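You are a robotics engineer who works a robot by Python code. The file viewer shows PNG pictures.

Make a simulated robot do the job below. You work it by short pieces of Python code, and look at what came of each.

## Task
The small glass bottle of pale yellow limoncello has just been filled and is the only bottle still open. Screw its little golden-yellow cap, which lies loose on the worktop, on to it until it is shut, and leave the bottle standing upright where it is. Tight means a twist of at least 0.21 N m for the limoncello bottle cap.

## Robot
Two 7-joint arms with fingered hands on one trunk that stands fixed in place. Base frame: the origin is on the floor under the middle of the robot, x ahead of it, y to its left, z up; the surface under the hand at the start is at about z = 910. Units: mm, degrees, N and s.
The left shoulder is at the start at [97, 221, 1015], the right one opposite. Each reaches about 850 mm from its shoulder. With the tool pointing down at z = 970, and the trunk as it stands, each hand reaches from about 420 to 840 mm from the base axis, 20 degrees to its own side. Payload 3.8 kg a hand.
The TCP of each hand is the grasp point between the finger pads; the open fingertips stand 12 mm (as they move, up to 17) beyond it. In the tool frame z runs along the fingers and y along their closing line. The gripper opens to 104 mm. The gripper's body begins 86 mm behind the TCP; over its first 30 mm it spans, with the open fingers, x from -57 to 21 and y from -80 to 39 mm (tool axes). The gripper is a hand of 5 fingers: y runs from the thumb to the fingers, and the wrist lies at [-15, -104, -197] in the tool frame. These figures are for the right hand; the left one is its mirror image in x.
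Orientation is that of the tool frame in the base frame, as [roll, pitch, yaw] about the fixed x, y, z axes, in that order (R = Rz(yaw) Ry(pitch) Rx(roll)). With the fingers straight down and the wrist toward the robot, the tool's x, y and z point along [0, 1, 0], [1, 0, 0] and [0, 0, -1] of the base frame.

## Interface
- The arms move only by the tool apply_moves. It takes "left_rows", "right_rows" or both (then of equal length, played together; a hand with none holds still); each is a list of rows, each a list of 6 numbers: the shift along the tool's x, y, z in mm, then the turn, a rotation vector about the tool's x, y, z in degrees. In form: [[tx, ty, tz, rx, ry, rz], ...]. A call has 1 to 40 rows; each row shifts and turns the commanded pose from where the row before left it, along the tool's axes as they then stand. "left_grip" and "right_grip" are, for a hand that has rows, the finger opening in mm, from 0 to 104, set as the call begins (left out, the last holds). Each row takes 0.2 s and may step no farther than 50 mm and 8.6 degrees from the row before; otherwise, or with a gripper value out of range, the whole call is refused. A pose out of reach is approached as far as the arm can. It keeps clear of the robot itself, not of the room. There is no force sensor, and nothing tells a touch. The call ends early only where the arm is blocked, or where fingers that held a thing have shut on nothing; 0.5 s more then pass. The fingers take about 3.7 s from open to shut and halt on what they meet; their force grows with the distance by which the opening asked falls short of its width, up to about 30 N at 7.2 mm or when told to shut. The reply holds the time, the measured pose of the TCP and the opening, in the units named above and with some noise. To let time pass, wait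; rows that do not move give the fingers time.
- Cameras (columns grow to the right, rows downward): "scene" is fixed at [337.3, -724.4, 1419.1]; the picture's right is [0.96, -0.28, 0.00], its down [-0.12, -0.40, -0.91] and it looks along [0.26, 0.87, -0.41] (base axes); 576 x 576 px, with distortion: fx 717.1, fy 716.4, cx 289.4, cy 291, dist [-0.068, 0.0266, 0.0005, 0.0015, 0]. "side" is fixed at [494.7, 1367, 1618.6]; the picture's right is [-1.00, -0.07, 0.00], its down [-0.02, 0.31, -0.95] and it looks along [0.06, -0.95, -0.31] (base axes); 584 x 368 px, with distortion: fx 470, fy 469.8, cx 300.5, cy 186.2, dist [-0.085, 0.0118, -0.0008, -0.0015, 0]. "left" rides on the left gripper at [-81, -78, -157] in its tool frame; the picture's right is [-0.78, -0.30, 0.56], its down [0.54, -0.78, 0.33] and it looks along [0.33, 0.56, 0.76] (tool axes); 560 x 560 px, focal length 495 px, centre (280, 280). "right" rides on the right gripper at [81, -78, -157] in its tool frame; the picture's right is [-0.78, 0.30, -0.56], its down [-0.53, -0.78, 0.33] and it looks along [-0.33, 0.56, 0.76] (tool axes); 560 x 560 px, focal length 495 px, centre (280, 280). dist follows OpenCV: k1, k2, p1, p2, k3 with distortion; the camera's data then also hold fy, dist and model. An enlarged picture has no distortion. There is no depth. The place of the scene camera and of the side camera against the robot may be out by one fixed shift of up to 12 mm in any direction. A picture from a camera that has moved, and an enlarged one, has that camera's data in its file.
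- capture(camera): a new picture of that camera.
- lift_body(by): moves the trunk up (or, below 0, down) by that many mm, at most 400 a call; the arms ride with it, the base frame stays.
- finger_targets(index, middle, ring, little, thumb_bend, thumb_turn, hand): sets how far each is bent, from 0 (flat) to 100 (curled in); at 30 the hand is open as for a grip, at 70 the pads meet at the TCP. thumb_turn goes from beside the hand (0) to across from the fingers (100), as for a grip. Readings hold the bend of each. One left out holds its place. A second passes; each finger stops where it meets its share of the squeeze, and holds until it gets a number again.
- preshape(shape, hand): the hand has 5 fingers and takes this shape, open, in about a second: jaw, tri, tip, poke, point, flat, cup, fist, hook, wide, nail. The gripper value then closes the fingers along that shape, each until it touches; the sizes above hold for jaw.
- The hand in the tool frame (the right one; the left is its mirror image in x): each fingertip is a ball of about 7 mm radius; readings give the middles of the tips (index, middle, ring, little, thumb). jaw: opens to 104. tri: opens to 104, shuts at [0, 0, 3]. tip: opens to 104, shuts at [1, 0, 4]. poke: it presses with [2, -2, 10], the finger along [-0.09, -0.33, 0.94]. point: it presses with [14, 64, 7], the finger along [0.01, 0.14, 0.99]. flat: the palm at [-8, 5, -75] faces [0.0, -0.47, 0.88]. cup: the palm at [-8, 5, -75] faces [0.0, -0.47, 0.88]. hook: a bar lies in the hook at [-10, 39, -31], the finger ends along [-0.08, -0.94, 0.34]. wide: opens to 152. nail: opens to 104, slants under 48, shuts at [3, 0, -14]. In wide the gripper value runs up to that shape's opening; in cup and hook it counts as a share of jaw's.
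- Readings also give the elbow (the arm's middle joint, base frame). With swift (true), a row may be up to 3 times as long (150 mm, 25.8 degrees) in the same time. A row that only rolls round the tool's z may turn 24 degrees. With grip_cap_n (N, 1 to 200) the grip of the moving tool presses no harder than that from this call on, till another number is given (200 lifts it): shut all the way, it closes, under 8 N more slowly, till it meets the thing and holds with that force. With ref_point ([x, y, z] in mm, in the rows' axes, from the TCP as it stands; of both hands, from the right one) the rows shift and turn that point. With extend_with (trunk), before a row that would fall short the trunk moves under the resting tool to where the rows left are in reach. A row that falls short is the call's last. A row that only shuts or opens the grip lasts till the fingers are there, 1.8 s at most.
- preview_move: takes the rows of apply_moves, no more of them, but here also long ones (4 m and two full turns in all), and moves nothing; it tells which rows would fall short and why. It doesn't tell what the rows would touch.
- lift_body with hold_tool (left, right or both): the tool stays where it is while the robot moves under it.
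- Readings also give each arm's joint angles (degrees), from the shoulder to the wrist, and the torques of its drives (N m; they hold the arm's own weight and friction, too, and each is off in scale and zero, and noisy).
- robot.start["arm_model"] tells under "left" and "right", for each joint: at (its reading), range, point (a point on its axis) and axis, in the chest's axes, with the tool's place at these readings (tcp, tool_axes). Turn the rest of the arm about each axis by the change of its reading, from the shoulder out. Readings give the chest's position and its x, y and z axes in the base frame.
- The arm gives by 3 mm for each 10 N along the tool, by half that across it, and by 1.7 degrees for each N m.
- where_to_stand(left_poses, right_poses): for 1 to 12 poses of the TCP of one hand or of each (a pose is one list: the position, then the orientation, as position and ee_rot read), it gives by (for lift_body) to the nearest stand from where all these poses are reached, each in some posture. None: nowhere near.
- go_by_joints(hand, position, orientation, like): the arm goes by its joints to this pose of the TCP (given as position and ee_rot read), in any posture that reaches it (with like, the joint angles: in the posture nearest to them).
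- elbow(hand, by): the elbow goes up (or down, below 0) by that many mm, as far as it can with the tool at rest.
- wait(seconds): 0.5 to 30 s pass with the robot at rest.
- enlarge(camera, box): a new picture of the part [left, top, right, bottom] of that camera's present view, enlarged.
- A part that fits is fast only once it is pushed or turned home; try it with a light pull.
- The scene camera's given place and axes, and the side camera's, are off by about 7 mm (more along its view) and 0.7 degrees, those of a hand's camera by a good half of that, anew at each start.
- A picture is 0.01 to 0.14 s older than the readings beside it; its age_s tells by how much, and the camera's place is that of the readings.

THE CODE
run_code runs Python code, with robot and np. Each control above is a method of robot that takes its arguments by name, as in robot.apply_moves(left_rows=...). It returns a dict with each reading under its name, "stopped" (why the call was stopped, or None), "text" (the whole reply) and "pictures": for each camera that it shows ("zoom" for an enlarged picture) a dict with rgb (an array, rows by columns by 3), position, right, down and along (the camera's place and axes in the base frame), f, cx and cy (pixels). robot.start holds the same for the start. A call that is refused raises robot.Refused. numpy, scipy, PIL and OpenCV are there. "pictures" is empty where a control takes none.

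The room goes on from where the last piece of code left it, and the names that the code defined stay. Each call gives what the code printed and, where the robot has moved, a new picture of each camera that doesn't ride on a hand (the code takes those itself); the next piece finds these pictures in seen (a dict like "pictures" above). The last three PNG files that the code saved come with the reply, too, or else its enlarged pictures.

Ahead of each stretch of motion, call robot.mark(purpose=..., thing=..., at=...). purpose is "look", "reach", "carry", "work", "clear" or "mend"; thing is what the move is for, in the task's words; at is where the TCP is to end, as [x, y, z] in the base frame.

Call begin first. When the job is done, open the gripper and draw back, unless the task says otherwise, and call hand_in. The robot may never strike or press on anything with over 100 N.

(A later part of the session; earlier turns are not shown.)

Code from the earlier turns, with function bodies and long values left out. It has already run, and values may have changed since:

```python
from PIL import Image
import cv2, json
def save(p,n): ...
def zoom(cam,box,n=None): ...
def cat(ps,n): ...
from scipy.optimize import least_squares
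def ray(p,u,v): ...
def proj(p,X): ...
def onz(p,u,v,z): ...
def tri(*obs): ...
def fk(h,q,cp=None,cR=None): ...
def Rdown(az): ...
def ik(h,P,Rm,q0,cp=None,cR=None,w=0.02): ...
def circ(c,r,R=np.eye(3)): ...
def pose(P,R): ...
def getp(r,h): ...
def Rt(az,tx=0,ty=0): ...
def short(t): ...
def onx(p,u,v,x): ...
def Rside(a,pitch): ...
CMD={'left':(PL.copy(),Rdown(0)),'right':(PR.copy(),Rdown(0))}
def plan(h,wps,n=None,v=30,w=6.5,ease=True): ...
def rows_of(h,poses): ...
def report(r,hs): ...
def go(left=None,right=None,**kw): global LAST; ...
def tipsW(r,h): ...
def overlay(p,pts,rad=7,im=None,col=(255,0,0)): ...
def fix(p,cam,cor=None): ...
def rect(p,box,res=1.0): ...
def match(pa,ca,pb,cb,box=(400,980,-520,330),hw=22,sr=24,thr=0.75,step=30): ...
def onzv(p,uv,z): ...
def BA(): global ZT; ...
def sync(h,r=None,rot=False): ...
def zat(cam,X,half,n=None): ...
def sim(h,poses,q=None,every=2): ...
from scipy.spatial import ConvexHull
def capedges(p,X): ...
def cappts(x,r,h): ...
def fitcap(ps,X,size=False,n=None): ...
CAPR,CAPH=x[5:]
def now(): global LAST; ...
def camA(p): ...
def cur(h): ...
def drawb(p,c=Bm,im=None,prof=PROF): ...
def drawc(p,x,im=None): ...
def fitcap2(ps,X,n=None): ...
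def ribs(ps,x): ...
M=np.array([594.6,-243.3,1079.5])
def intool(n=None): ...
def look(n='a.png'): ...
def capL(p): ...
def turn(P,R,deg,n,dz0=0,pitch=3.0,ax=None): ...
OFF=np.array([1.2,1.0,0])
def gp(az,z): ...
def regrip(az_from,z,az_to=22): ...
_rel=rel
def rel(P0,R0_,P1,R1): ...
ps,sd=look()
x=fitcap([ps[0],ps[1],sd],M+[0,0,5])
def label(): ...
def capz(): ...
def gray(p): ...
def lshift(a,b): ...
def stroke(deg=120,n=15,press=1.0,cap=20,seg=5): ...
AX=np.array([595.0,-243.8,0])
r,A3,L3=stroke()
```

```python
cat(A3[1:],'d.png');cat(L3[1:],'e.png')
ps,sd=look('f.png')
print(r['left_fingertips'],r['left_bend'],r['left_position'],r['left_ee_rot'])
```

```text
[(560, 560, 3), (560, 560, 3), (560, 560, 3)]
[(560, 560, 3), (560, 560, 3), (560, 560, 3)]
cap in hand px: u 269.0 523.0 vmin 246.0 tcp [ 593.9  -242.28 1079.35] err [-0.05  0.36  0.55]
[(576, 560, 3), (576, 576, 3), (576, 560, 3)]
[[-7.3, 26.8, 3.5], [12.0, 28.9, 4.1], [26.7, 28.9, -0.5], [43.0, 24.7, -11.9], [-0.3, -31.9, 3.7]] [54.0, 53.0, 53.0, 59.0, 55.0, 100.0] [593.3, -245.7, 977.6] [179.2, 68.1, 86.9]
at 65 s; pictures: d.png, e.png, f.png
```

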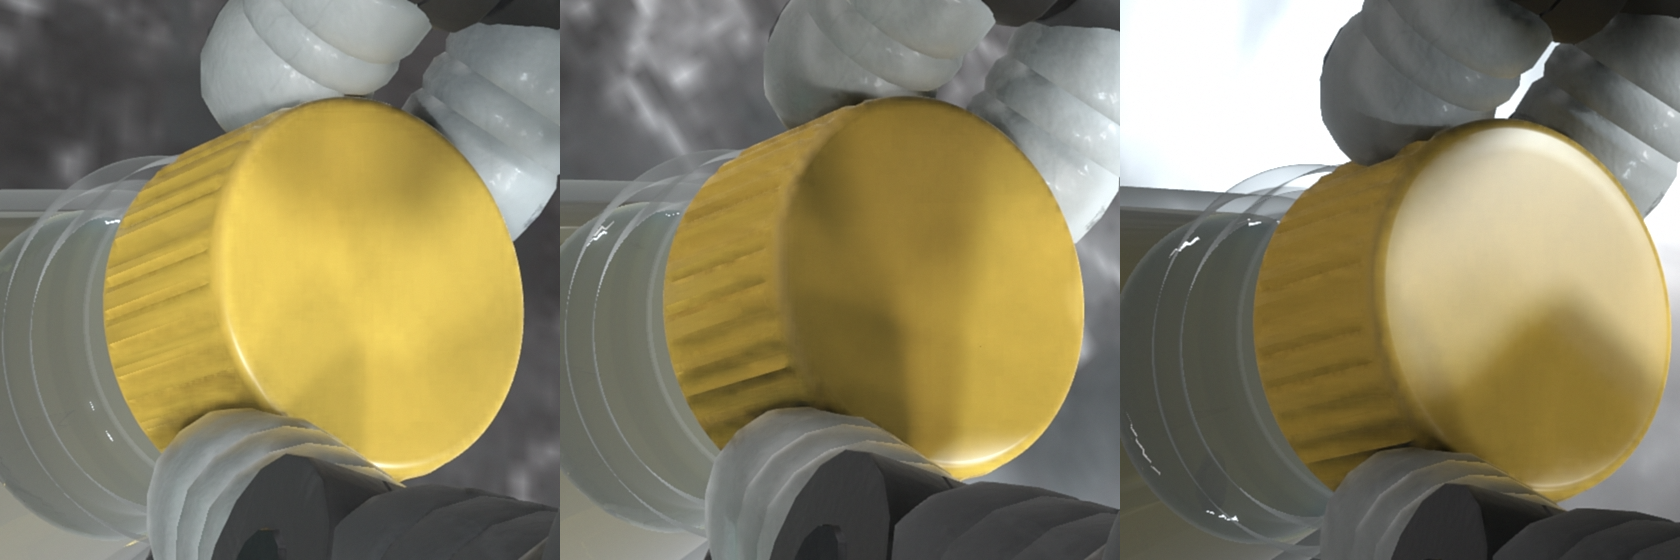

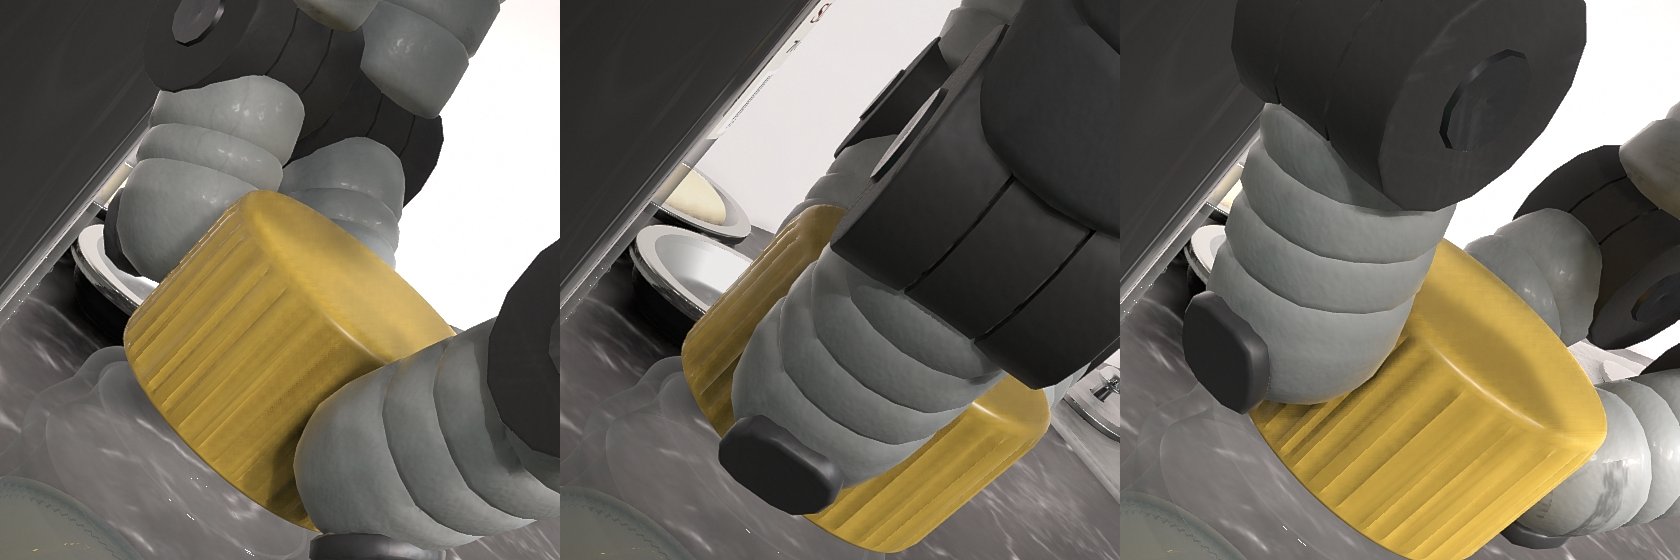

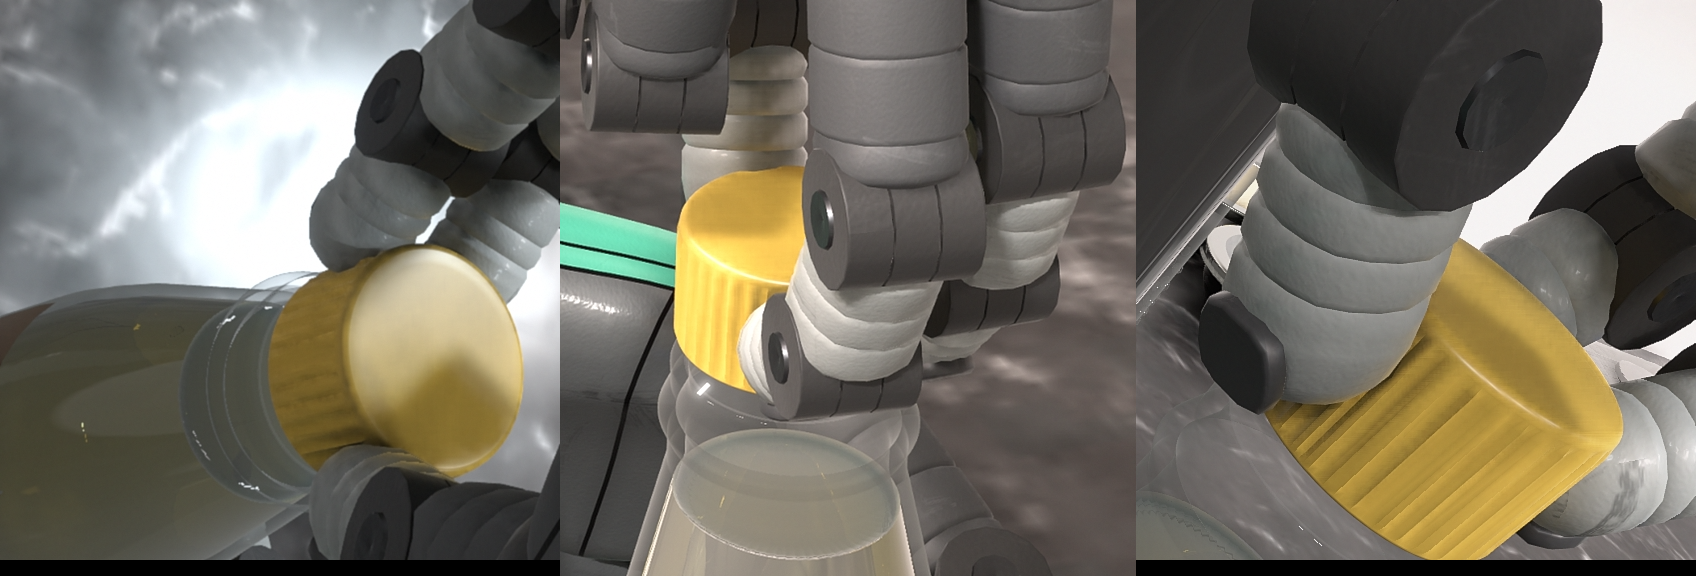

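```python
r3end=r
AX=np.array([594.3,-243.8,0]);OFF=np.array([1.8,0.8,0])
r=regrip(-98,1079.8);rfree=r
ps,sd=look('d.png');lb=label();cat([lb,sd,drawb(zat('scene',[596,-243,1000],100))],'e.png')
x=fitcap([ps[0],ps[1],sd],M+[0,0,5]);print(capL(ps[2]));ribs(ps,x)
print(r['left_joint torques'],r['left_fingertips'])
```

```text
t 65.9 stopped None chest [61.2, 1.2, 1024.3]
right P [ 591.4 -242.  1078.7] err [-2.55  0.64 -1.1 ] rot err [ 0.03  0.2  -0.  ] w 40.1 elbow [297.5, -273.2, 1220.3]
  q [158.1, 14.5, -134.7, 60.1, -69.0, 115.7, -62.9] tau [15.1, 0.05, 2.97, -5.3, -0.62, 0.3, 0.07]
  tips [[8.5, 29.1, 4.4], [-9.1, 27.9, 4.3], [-24.8, -5.8, -60.8], [-36.7, -8.3, -67.1], [-1.1, -28.7, 2.1]] bend [53.0, 54.0, 99.0, 100.0, 58.0, 100.0]
["right joints allow a turn about the tool's z of: [0.0, -120.0]"]
t 68.4 stopped None chest [60.9, 1.2, 1024.6]
right P [ 592.6 -244.1 1079.3] err [-1.63  1.67 -0.5 ] rot err [-0.15 -0.17  0.2 ] w 42.6 elbow [251.4, -446.1, 1123.9]
  q [145.2, 55.7, -95.8, 88.0, -77.4, 79.4, -167.5] tau [12.58, -4.06, 6.37, -2.37, -0.2, -0.68, 0.06]
  tips [[8.5, 29.1, 4.4], [-9.1, 27.9, 4.3], [-25.3, -7.2, -54.7], [-36.8, -8.1, -62.2], [-1.7, -28.5, 2.6]] bend [53.0, 53.0, 95.0, 96.0, 54.0, 100.0]
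["right joints allow a turn about the tool's z of: [120.0, 0.0]"]
cap in hand px: u 243.0 501.0 vmin 230.0 tcp [ 595.82 -246.04 1078.75] err [ 1.58 -0.27 -1.05]
[(576, 560, 3), (576, 576, 3), (576, 560, 3)]
[(576, 560, 3), (576, 584, 3), (576, 576, 3)]
cap fit [ 594.11 -244.61 1084.56   -1.2    -2.49] med res 0.19
-19.58
  lean toward [ 0.43  0.91 -0.  ] 1.07 2853
  lean toward [-0.88  0.47  0.  ] -1.05 6582
  lean toward [ 0.86  0.51 -0.  ] 1.37 20224
lean xy [1.4  0.46] rotvec [np.float64(-0.4582718550507282), np.float64(1.400104344048085)]
[16.24, 1.74, 7.48, -2.08, -0.25, 0.63, 0.04] [[-6.3, 28.6, 3.9], [12.0, 28.9, 4.1], [26.7, 28.9, -0.5], [43.0, 24.7, -11.9], [-1.0, -30.9, 2.4]]
at 68 s; pictures: scene, side, d.png, e.png
```

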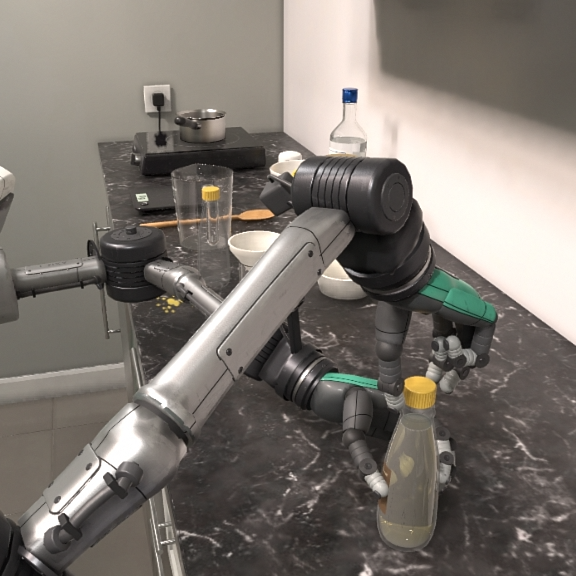

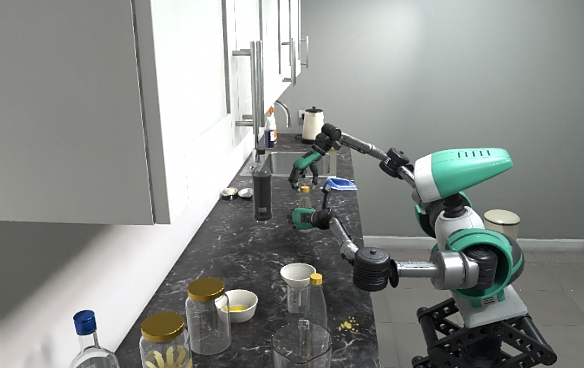

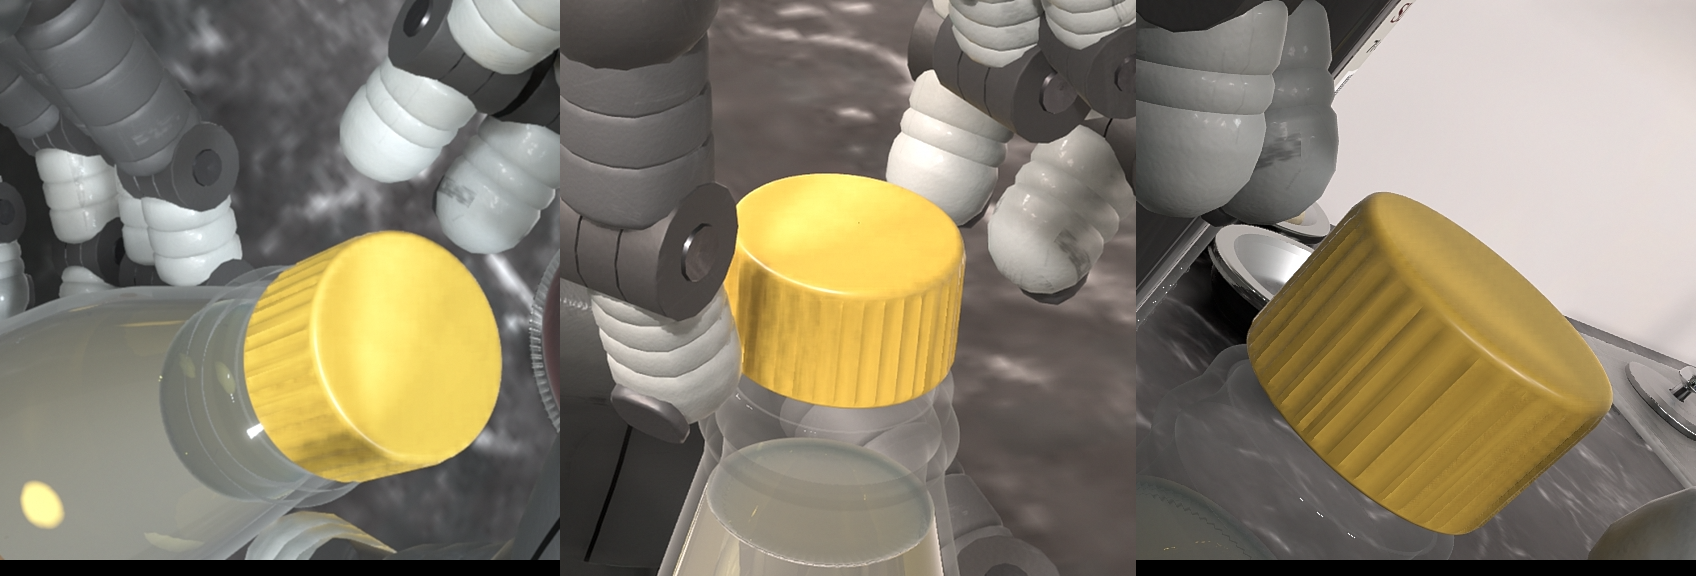

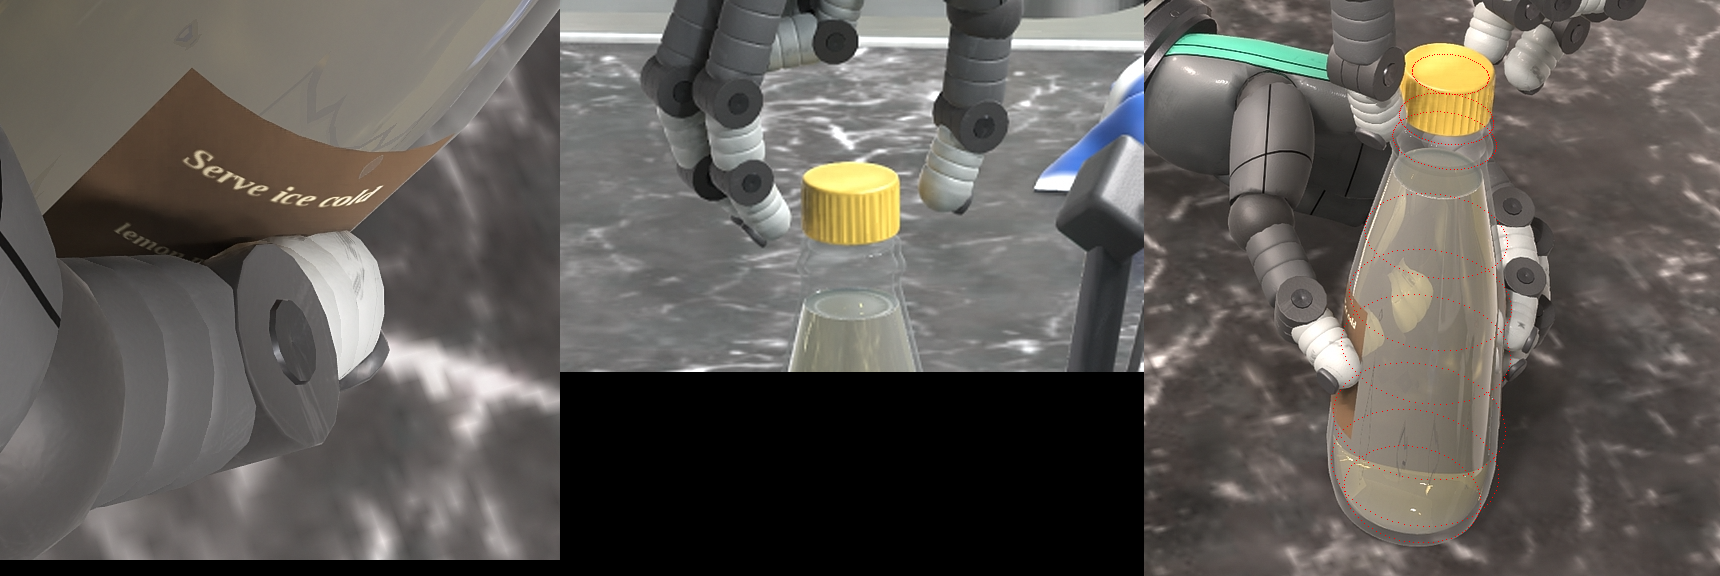

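```python
def unwrap(p,cam_az=None):
    E=capedges(p,M+[0,0,-4]);E=E[(E[:,1]<557)&(E[:,0]<557)]
    x0=np.array([594.3,-243.8,1083.0,0,0])
    def res(v):
        x=np.r_[v,0,0];k=((x[:3]-p['position'])@p['along'])/p['f']
        eq=ConvexHull(proj(p,cappts(x,CAPR,CAPH))).equations
        return np.r_[(E@eq[:,:2].T+eq[:,2]).max(1)*k,0.3*(v-x0[:3])]
    v=least_squares(res,x0[:3],loss='soft_l1',f_scale=.3).x;v=least_squares(res,v,loss='cauchy',f_scale=.2).x
    d=p['position']-v;a0=np.degrees(np.arctan2(d[1],d[0])) if cam_az is None else cam_az
    a=np.radians(a0+np.arange(-70,70,0.125));z=np.linspace(-2,-15,70)
    A,Z=np.meshgrid(a,z);W=v+np.c_[CAPR*np.cos(A.ravel()),CAPR*np.sin(A.ravel()),Z.ravel()]
    uv=proj(p,W).astype(np.float32)
    return cv2.remap(np.asarray(p['rgb']).astype(np.uint8),uv[:,0].reshape(A.shape),uv[:,1].reshape(A.shape),cv2.INTER_LINEAR)
def enh(u):
    g=u[...,:2].astype(np.float32).mean(2);b=cv2.GaussianBlur(g,(0,0),45);return np.clip(128+700*(g/b-1),0,255).astype(np.uint8)
def snap(r):
    ps,sd=look('d.png');return dict(r=r,ps=ps,sd=sd,lab=label(),cz=capz())
def strips(SS,n='e.png'):
    rows=[np.pad(np.hstack([enh(unwrap(s['ps'][2],120)),np.zeros((70,10),np.uint8),enh(unwrap(s['ps'][1],-118))[:,::2]]),((0,6),(0,0))) for s in SS]
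    Image.fromarray(np.vstack(rows)).save(n)
SS=[snap(rfree)]
P,R=CMD['right']
robot.mark(purpose='work',thing='limoncello bottle cap',at=[float(v) for v in P])
r=go(left=[CMD['left']],right=[(P,R)],right_grip=10,left_grip=30,grip_cap_n=30);SS.append(snap(r))
pr=turn(P,R,96,12,0)
pr=[(p+Rm@np.array([min(2.0,0.7*(i+1)),0,0]),Rm) for i,(p,Rm) in enumerate(pr)]
r=go(right=pr[:3]);SS.append(snap(r));print(lshift(SS[1]['lab'],SS[-1]['lab']),r['left_joint torques'],capL(SS[-1]['ps'][2]))
strips(SS);cat([s['cz'] for s in SS],'f.png')
```

```text
cap in hand px: u 243.0 501.0 vmin 230.0 tcp [ 595.82 -246.04 1078.75] err [ 1.58 -0.27 -1.05]
[(576, 560, 3), (576, 576, 3), (576, 560, 3)]
t 69.8 stopped None chest [60.9, 1.2, 1024.6]
left P [ 594.5 -245.1  977.1] err [ 1.07 -1.4   1.1 ] rot err [-0.1  -0.11 -0.12] w 38.0 elbow [388.5, 257.0, 1021.6]
  q [109.7, 13.0, -88.3, 88.8, 43.4, -29.7, 127.7] tau [16.04, 2.4, 6.66, -2.32, -0.23, 0.52, -0.01]
  tips [[-6.3, 28.6, 3.9], [12.0, 28.9, 4.1], [27.5, 28.8, 0.1], [43.0, 24.7, -11.9], [-1.1, -30.8, 3.2]] bend [54.0, 53.0, 54.0, 59.0, 55.0, 100.0]
right P [ 592.1 -243.9 1079.4] err [-2.13  1.87 -0.4 ] rot err [-0.15 -0.17  0.1 ] w 16.6 elbow [251.4, -446.1, 1123.9]
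  q [145.3, 55.8, -95.8, 88.1, -77.4, 79.4, -167.3] tau [12.64, -3.34, 6.88, -2.39, -0.35, -0.72, 0.02]
  tips [[9.6, 16.9, 4.0], [-16.1, 13.1, 3.0], [-25.2, -6.6, -61.0], [-36.3, -8.3, -65.9], [-0.2, -16.4, 3.3]] bend [62.0, 65.0, 99.0, 100.0, 63.0, 100.0]
["left joints allow a turn about the tool's z of: [110.0, -100.0]", "right joints allow a turn about the tool's z of: [120.0, 0.0]"]
cap in hand px: u 253.0 509.0 vmin 225.0 tcp [ 595.33 -245.78 1078.8 ] err [ 1.1  -0.01 -1.  ]
[(576, 560, 3), (576, 576, 3), (576, 560, 3)]
t 70.9 stopped None chest [60.9, 1.3, 1024.5]
right P [ 591.9 -242.9 1078.2] err [-1.61  0.67 -1.4 ] rot err [-0.11 -0.3   0.3 ] w 15.7 elbow [247.7, -439.0, 1139.2]
  q [148.8, 53.4, -99.0, 93.2, -89.0, 84.5, -139.2] tau [12.85, -4.13, 6.72, -3.32, -0.41, -0.3, 0.16]
  tips [[9.1, 15.3, 3.6], [-10.2, 17.5, 5.0], [-24.9, -4.1, -65.7], [-36.9, -6.2, -71.0], [-4.7, -16.8, 1.7]] bend [64.0, 61.0, 100.0, 100.0, 62.0, 100.0]
["right joints allow a turn about the tool's z of: [100.0, -20.0]"]
cap in hand px: u 260.0 516.0 vmin 234.0 tcp [ 594.34 -242.66 1080.53] err [0.83 0.91 0.93]
[(576, 560, 3), (576, 576, 3), (576, 560, 3)]
(-3, 2, 0.98) [15.75, 2.84, 6.73, -2.41, -0.22, 0.13, 0.08] -18.56
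[(560, 560, 3), (560, 560, 3), (560, 560, 3)]
at 71 s; pictures: scene, side, d.png, e.png, f.png
```

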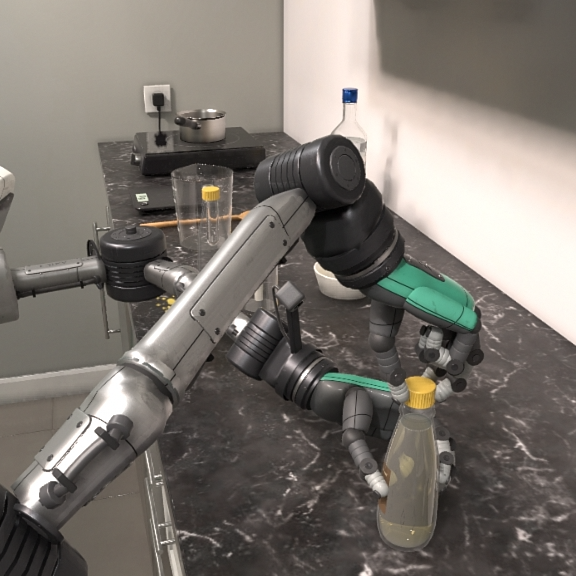

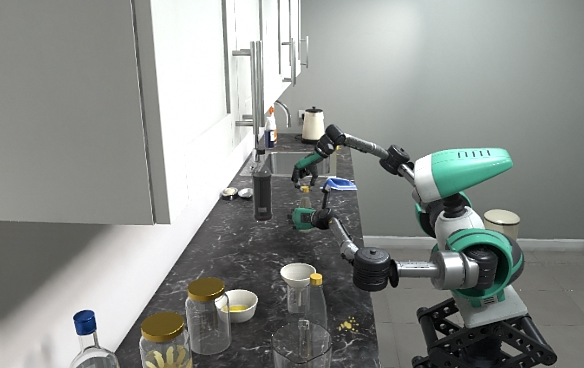

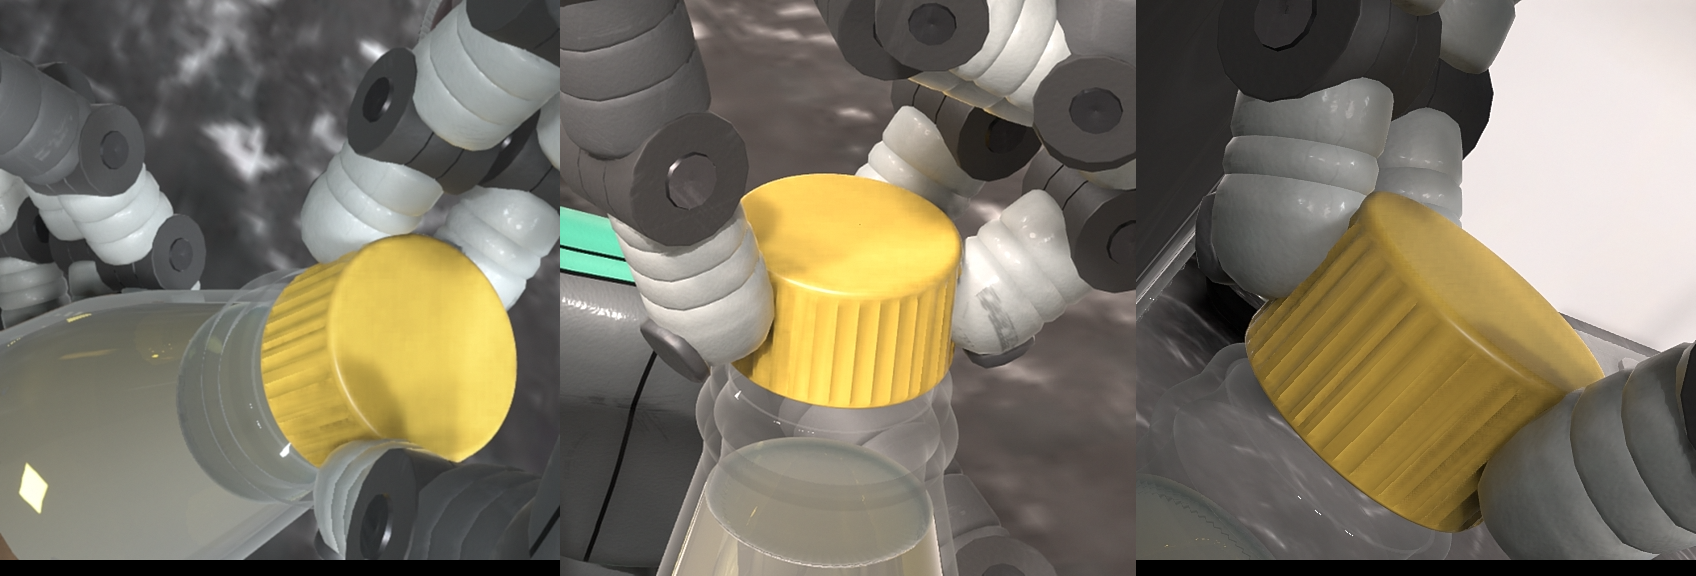

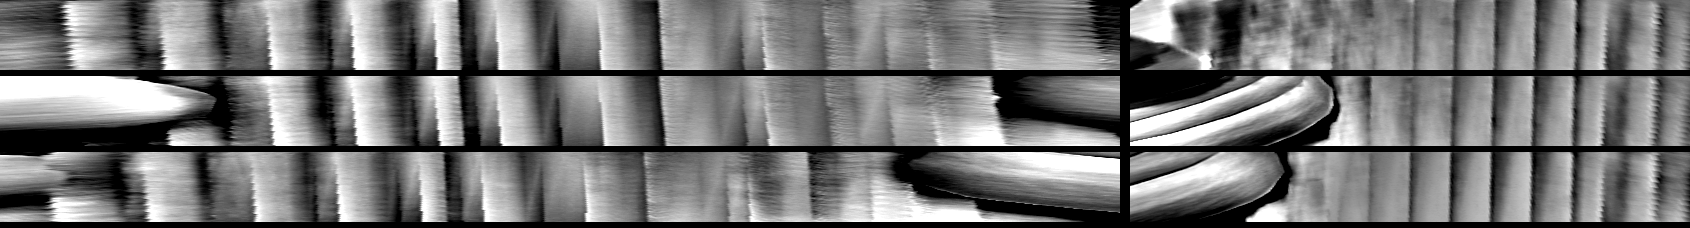

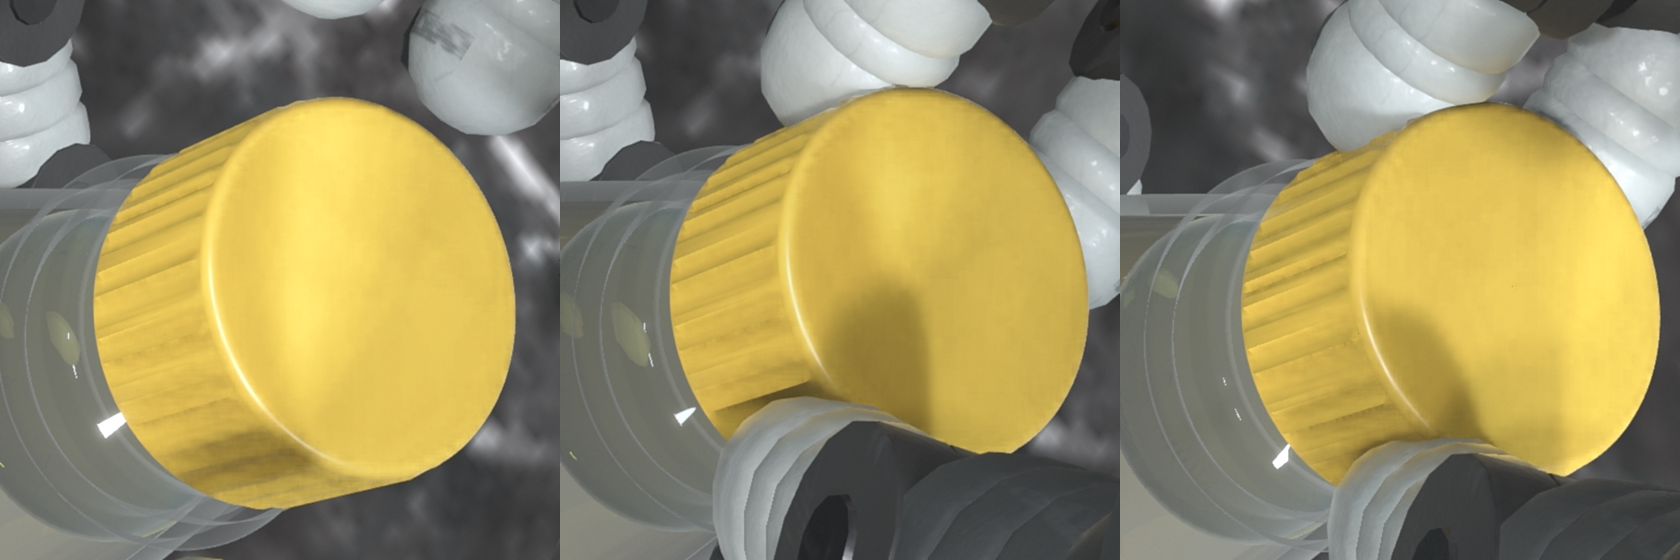

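```python
r=go(right=pr[3:5]);SS.append(snap(r));print(lshift(SS[1]['lab'],SS[-1]['lab']),r['left_joint torques'],capL(SS[-1]['ps'][2]))
strips(SS);cat([s['cz'] for s in SS[-2:]]+[SS[-1]['lab']],'f.png')
def Jw(h,r,at):
    q=np.array(r[h+'_joint angles']);cp=np.array(r['chest position']);cR=np.array(r['chest axes']).T
    p,R,_=fk(h,q,cp,cR);loc=R.T@(at-p);J=[]
    for i in range(7):
        q2=q.copy();q2[i]+=0.01;p2,R2,_=fk(h,q2,cp,cR)
        J.append(np.r_[((p2+R2@loc)-(p+R@loc))/1000,cv2.Rodrigues(R2@np.linalg.inv(R))[0].ravel()]/np.radians(0.01))
    return np.array(J)
at=np.array([594.3,-243.8,1076])
np.set_printoptions(precision=3)
print(Jw('right',r,at));print(Jw('left',r,at))
```

```text
t 71.8 stopped None chest [58.7, -0.2, 1025.6]
right P [ 591.8 -243.4 1078.1] err [-1.8  -0.04 -1.37] rot err [ 0.1  -0.35  0.2 ] w 15.1 elbow [253.0, -424.8, 1156.0]
  q [151.7, 49.7, -103.2, 93.4, -93.0, 89.7, -122.2] tau [13.47, -4.18, 6.86, -3.51, -0.34, -0.04, 0.21]
  tips [[9.6, 15.2, 4.4], [-5.9, 16.8, 3.5], [-24.9, -4.1, -65.7], [-36.9, -6.2, -71.0], [-4.7, -16.8, 1.7]] bend [64.0, 62.0, 100.0, 100.0, 62.0, 100.0]
["right joints allow a turn about the tool's z of: [80.0, -40.0]"]
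cap in hand px: u 246.0 504.0 vmin 235.0 tcp [ 595.01 -244.28 1079.02] err [ 1.4  -0.92 -0.45]
[(576, 560, 3), (576, 576, 3), (576, 560, 3)]
(-9, 5, 0.91) [15.48, 2.93, 6.46, -3.49, -0.27, 0.01, 0.06] -20.21
[(560, 560, 3), (560, 560, 3), (560, 560, 3)]
[[-0.062  0.     0.498 -0.    -1.    -0.   ]
 [-0.016 -0.402 -0.016  0.693  0.    -0.721]
 [-0.037  0.194  0.369  0.466 -0.763  0.448]
 [-0.161  0.237 -0.15  -0.549  0.148  0.822]
 [-0.128  0.167 -0.085  0.665  0.674  0.323]
 [-0.151 -0.15  -0.069 -0.477  0.715 -0.511]
 [ 0.022  0.029  0.009  0.579 -0.182 -0.795]]
[[-0.062  0.     0.498  0.    -1.     0.   ]
 [ 0.464  0.5    0.014 -0.031  0.     1.   ]
 [-0.028  0.046  0.565 -0.973 -0.227 -0.03 ]
 [-0.503 -0.209 -0.013  0.037 -0.026 -0.999]
 [ 0.033  0.007 -0.046 -0.248  0.968 -0.034]
 [-0.15  -0.046  0.142 -0.642 -0.19  -0.743]
 [ 0.088  0.052  0.035 -0.569  0.767  0.296]]
at 72 s; pictures: scene, side, d.png, e.png, f.png
```

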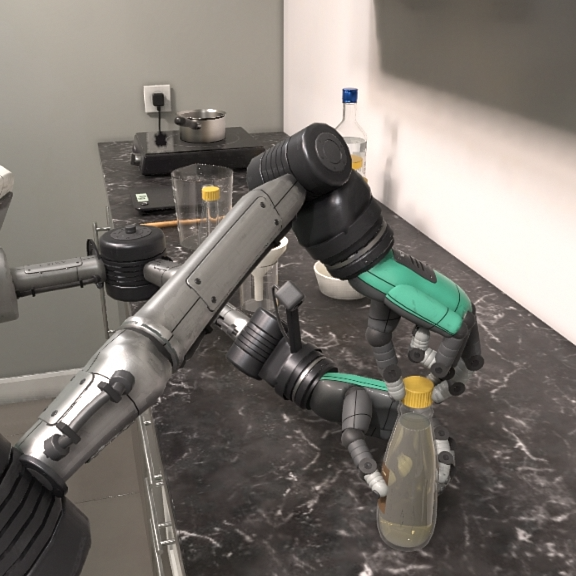

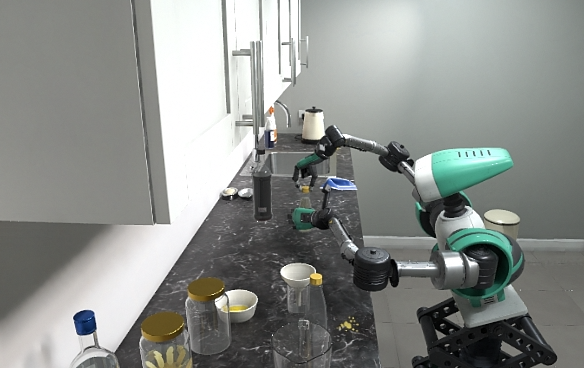

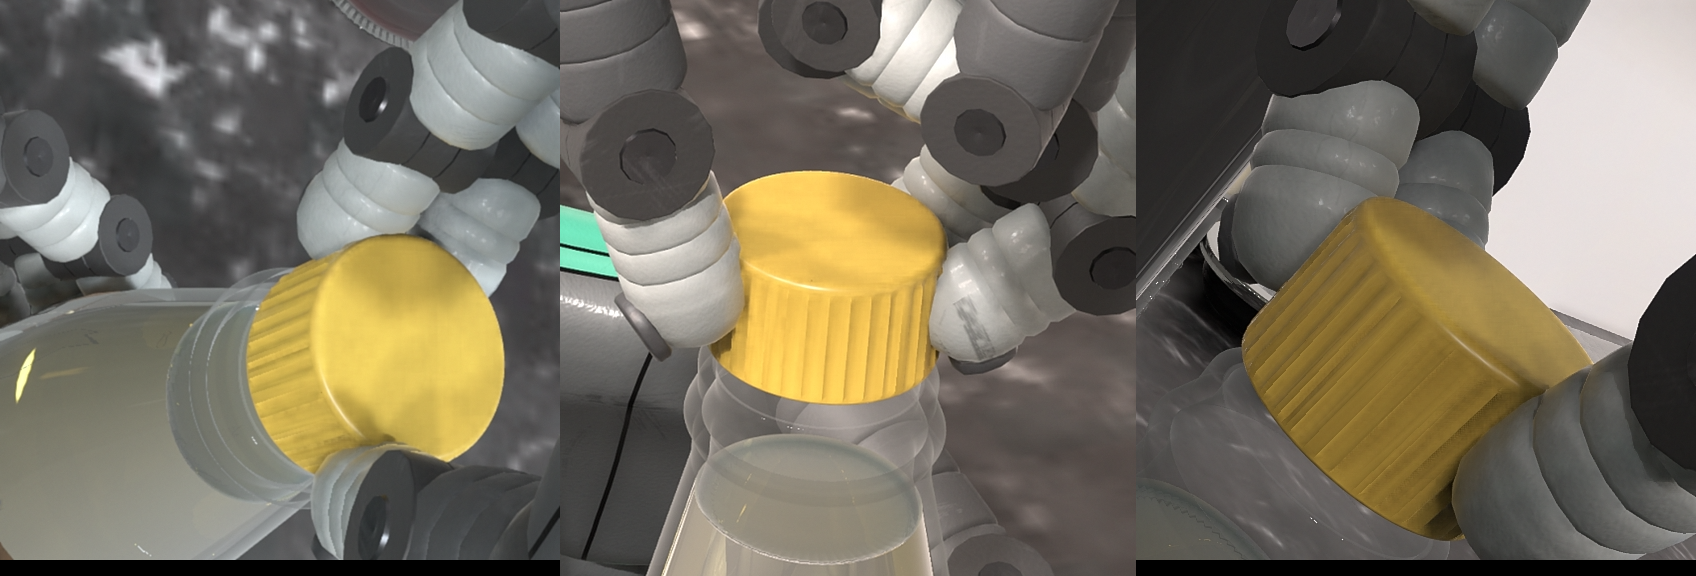

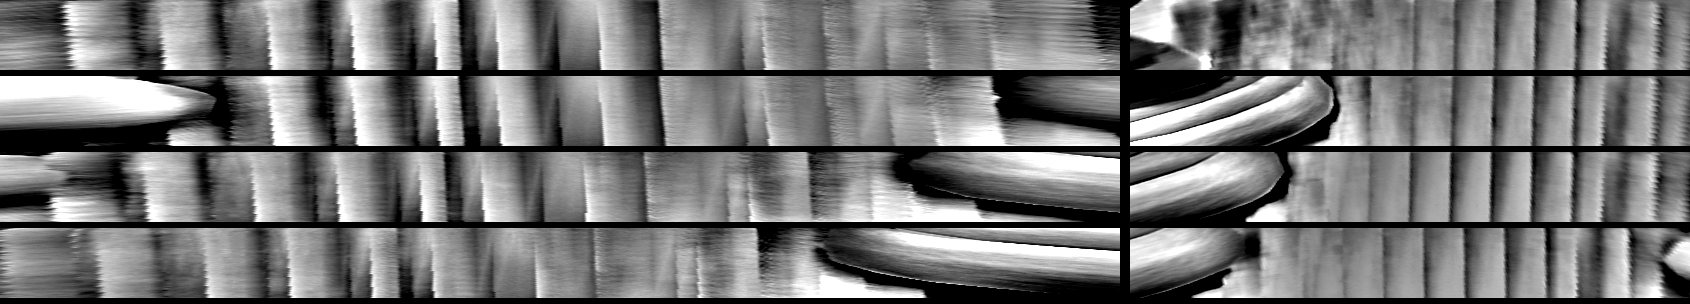

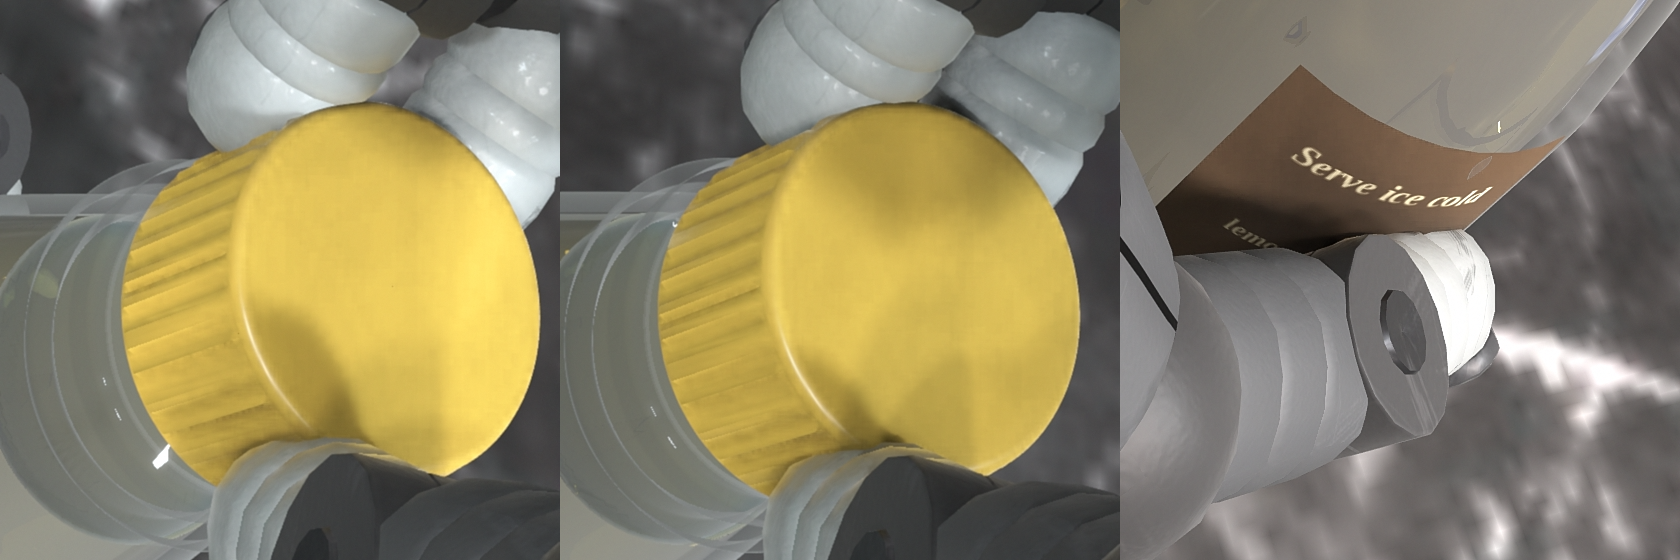

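```python
np.set_printoptions(precision=2)
r=go(right=pr[5:7]);SS.append(snap(r));print(lshift(SS[1]['lab'],SS[-1]['lab']),r['left_joint torques'],capL(SS[-1]['ps'][2]))
strips(SS);cat([s['cz'] for s in SS[-2:]]+[SS[-1]['lab']],'f.png')
```

```text
t 72.7 stopped None chest [58.5, -0.4, 1025.6]
right P [ 591.7 -243.2 1078.2] err [-2.05 -0.01 -1.13] rot err [ 0.06 -0.28  0.9 ] w 14.8 elbow [265.9, -406.5, 1168.0]
  q [152.2, 44.9, -104.9, 91.2, -95.3, 96.9, -107.6] tau [13.1, -3.58, 6.43, -3.86, -0.54, 0.25, 0.28]
  tips [[9.3, 15.0, 3.9], [-8.2, 18.8, 4.8], [-24.9, -4.1, -65.7], [-36.9, -6.2, -71.0], [-3.9, -18.2, 2.4]] bend [64.0, 62.0, 100.0, 100.0, 62.0, 100.0]
["right joints allow a turn about the tool's z of: [70.0, -60.0]"]
cap in hand px: u 250.0 508.0 vmin 239.0 tcp [ 594.46 -243.84 1079.74] err [ 0.71 -0.65  0.41]
[(576, 560, 3), (576, 576, 3), (576, 560, 3)]
(-15, 5, 0.79) [15.48, 3.47, 5.8, -3.64, -0.27, -0.25, 0.07] -18.97
[(560, 560, 3), (560, 560, 3), (560, 560, 3)]
at 73 s; pictures: scene, side, d.png, e.png, f.png
```

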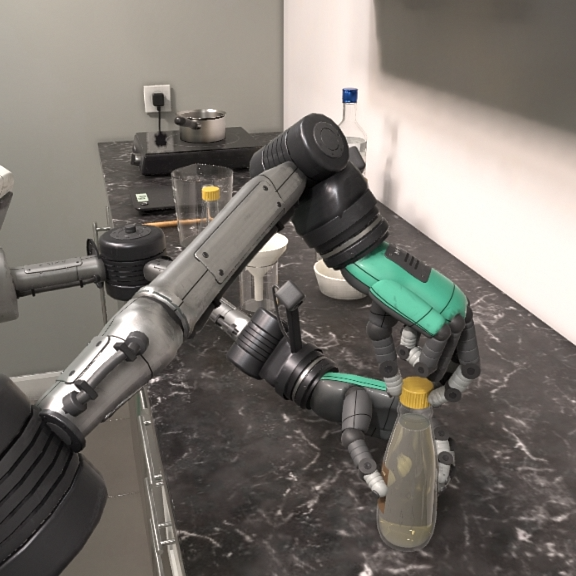

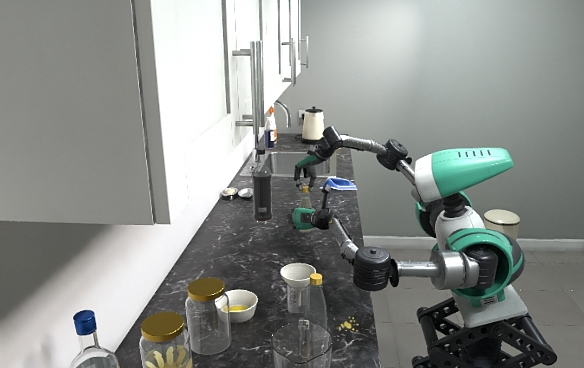

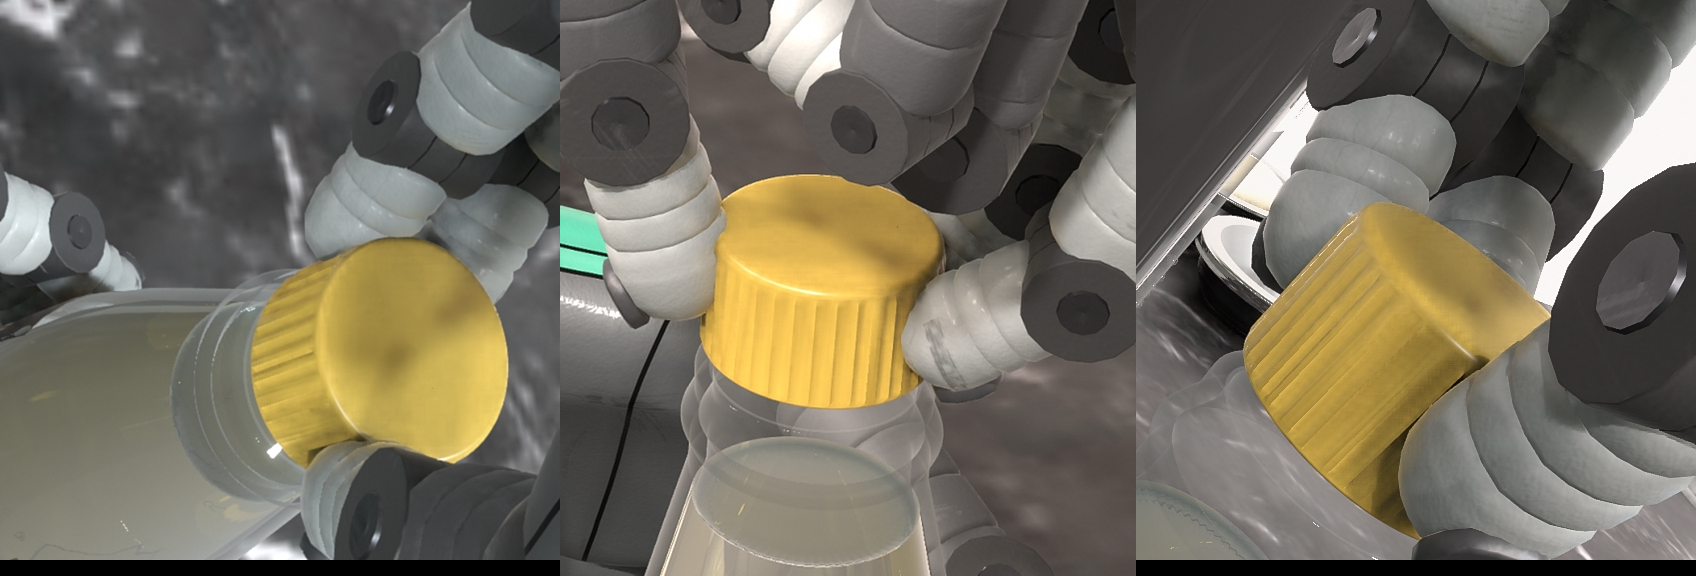

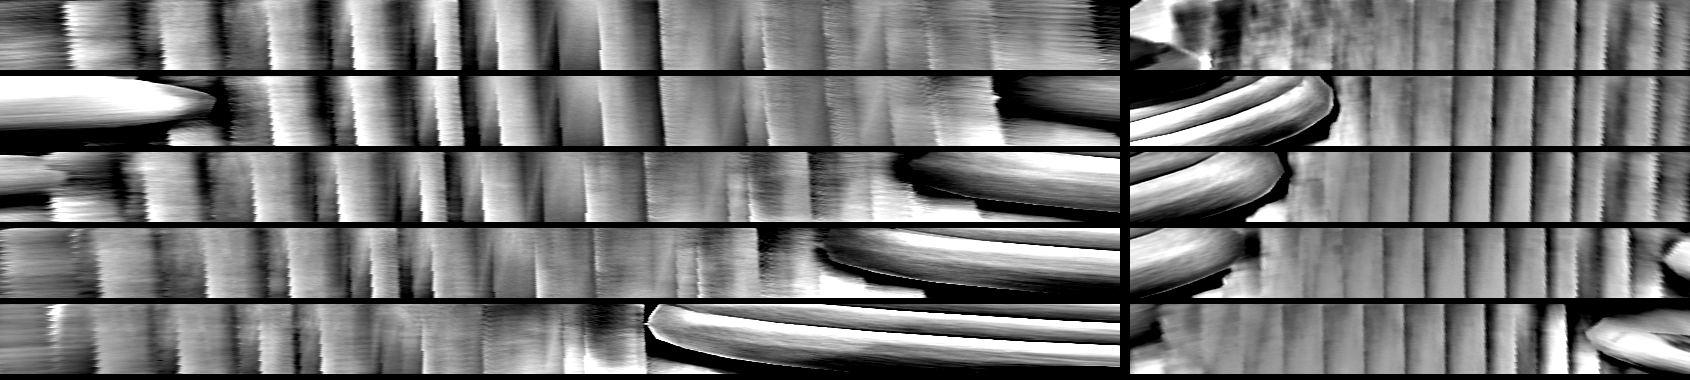

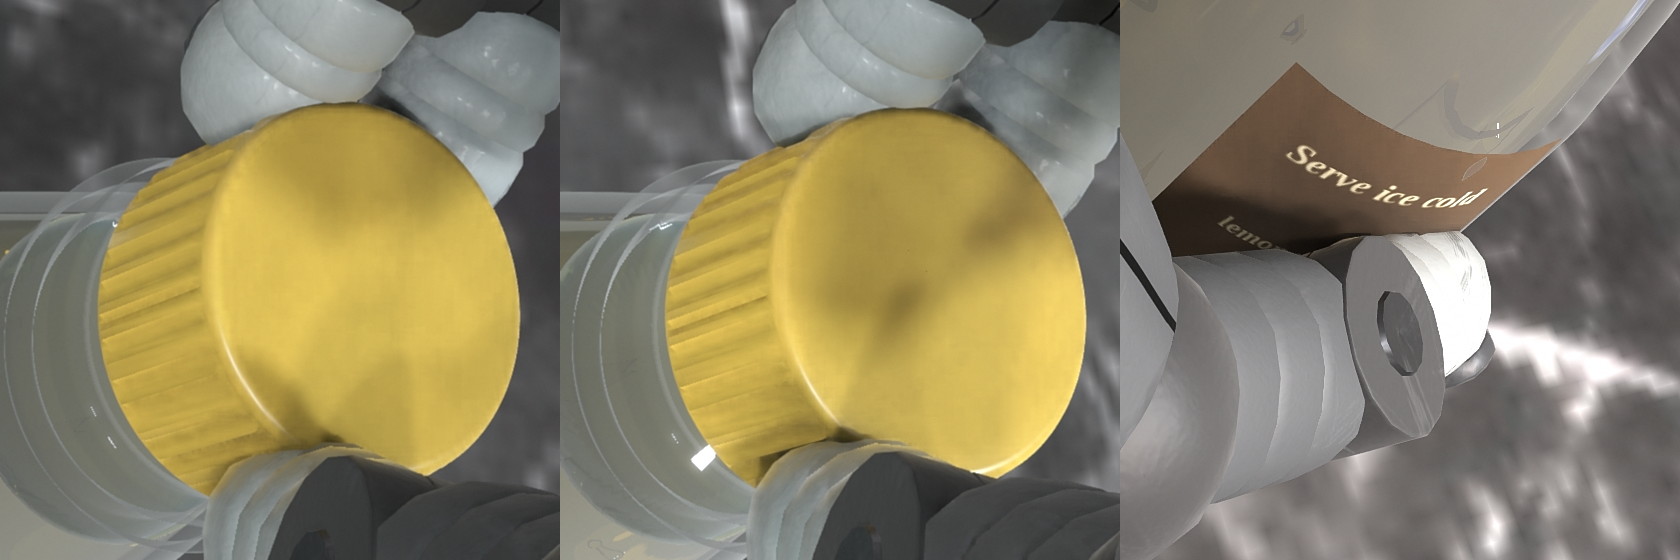

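```python
r=go(right=pr[7:10]);SS.append(snap(r));print(lshift(SS[1]['lab'],SS[-1]['lab']),r['left_joint torques'],capL(SS[-1]['ps'][2]))
strips(SS);cat([s['cz'] for s in SS[-2:]]+[SS[-1]['lab']],'f.png')
```

```text
t 74.6 stopped stopped in row 3 (right hand): the held thing left the tool; the commanded pose is now the measured one chest [58.1, 1.2, 1027.2]
right P [ 594.7 -243.1 1082.8] err [ 0.65 -0.08  3.67] rot err [ 0.2 -0.7 -0.8] w 9.7 elbow [286.3, -371.0, 1183.5]
  q [151.5, 35.8, -107.3, 82.1, -95.2, 109.1, -87.4] tau [12.0, -3.01, 5.01, -1.12, 0.87, 1.38, -0.38]
  tips [[8.9, 12.5, 4.6], [-8.5, 11.5, 3.8], [-25.6, -5.8, -57.2], [-35.8, -8.1, -61.8], [0.7, -10.5, 2.2]] bend [65.0, 66.0, 95.0, 96.0, 66.0, 100.0]
["right joints allow a turn about the tool's z of: [40.0, -80.0]", 'stopped in row 3 (right hand): the held thing left the tool; the commanded pose is now the measured one']
cap in hand px: u 267.0 384.0 vmin 494.0 tcp [ 595.65 -246.53 1083.71] err [ 1.6  -3.51  4.58]
[(576, 560, 3), (576, 576, 3), (576, 560, 3)]
(2, 53, 0.54) [13.64, 4.04, 6.05, -6.12, -0.01, -1.11, 0.66] -28.56
code40:16: RuntimeWarning: invalid value encountered in divide
  g=u[...,:2].astype(np.float32).mean(2);b=cv2.GaussianBlur(g,(0,0),45);return np.clip(128+700*(g/b-1),0,255).astype(np.uint8)
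code40:16: RuntimeWarning: invalid value encountered in cast
  g=u[...,:2].astype(np.float32).mean(2);b=cv2.GaussianBlur(g,(0,0),45);return np.clip(128+700*(g/b-1),0,255).astype(np.uint8)
[(560, 560, 3), (560, 560, 3), (560, 560, 3)]
at 75 s; pictures: scene, side, d.png, e.png, f.png
```

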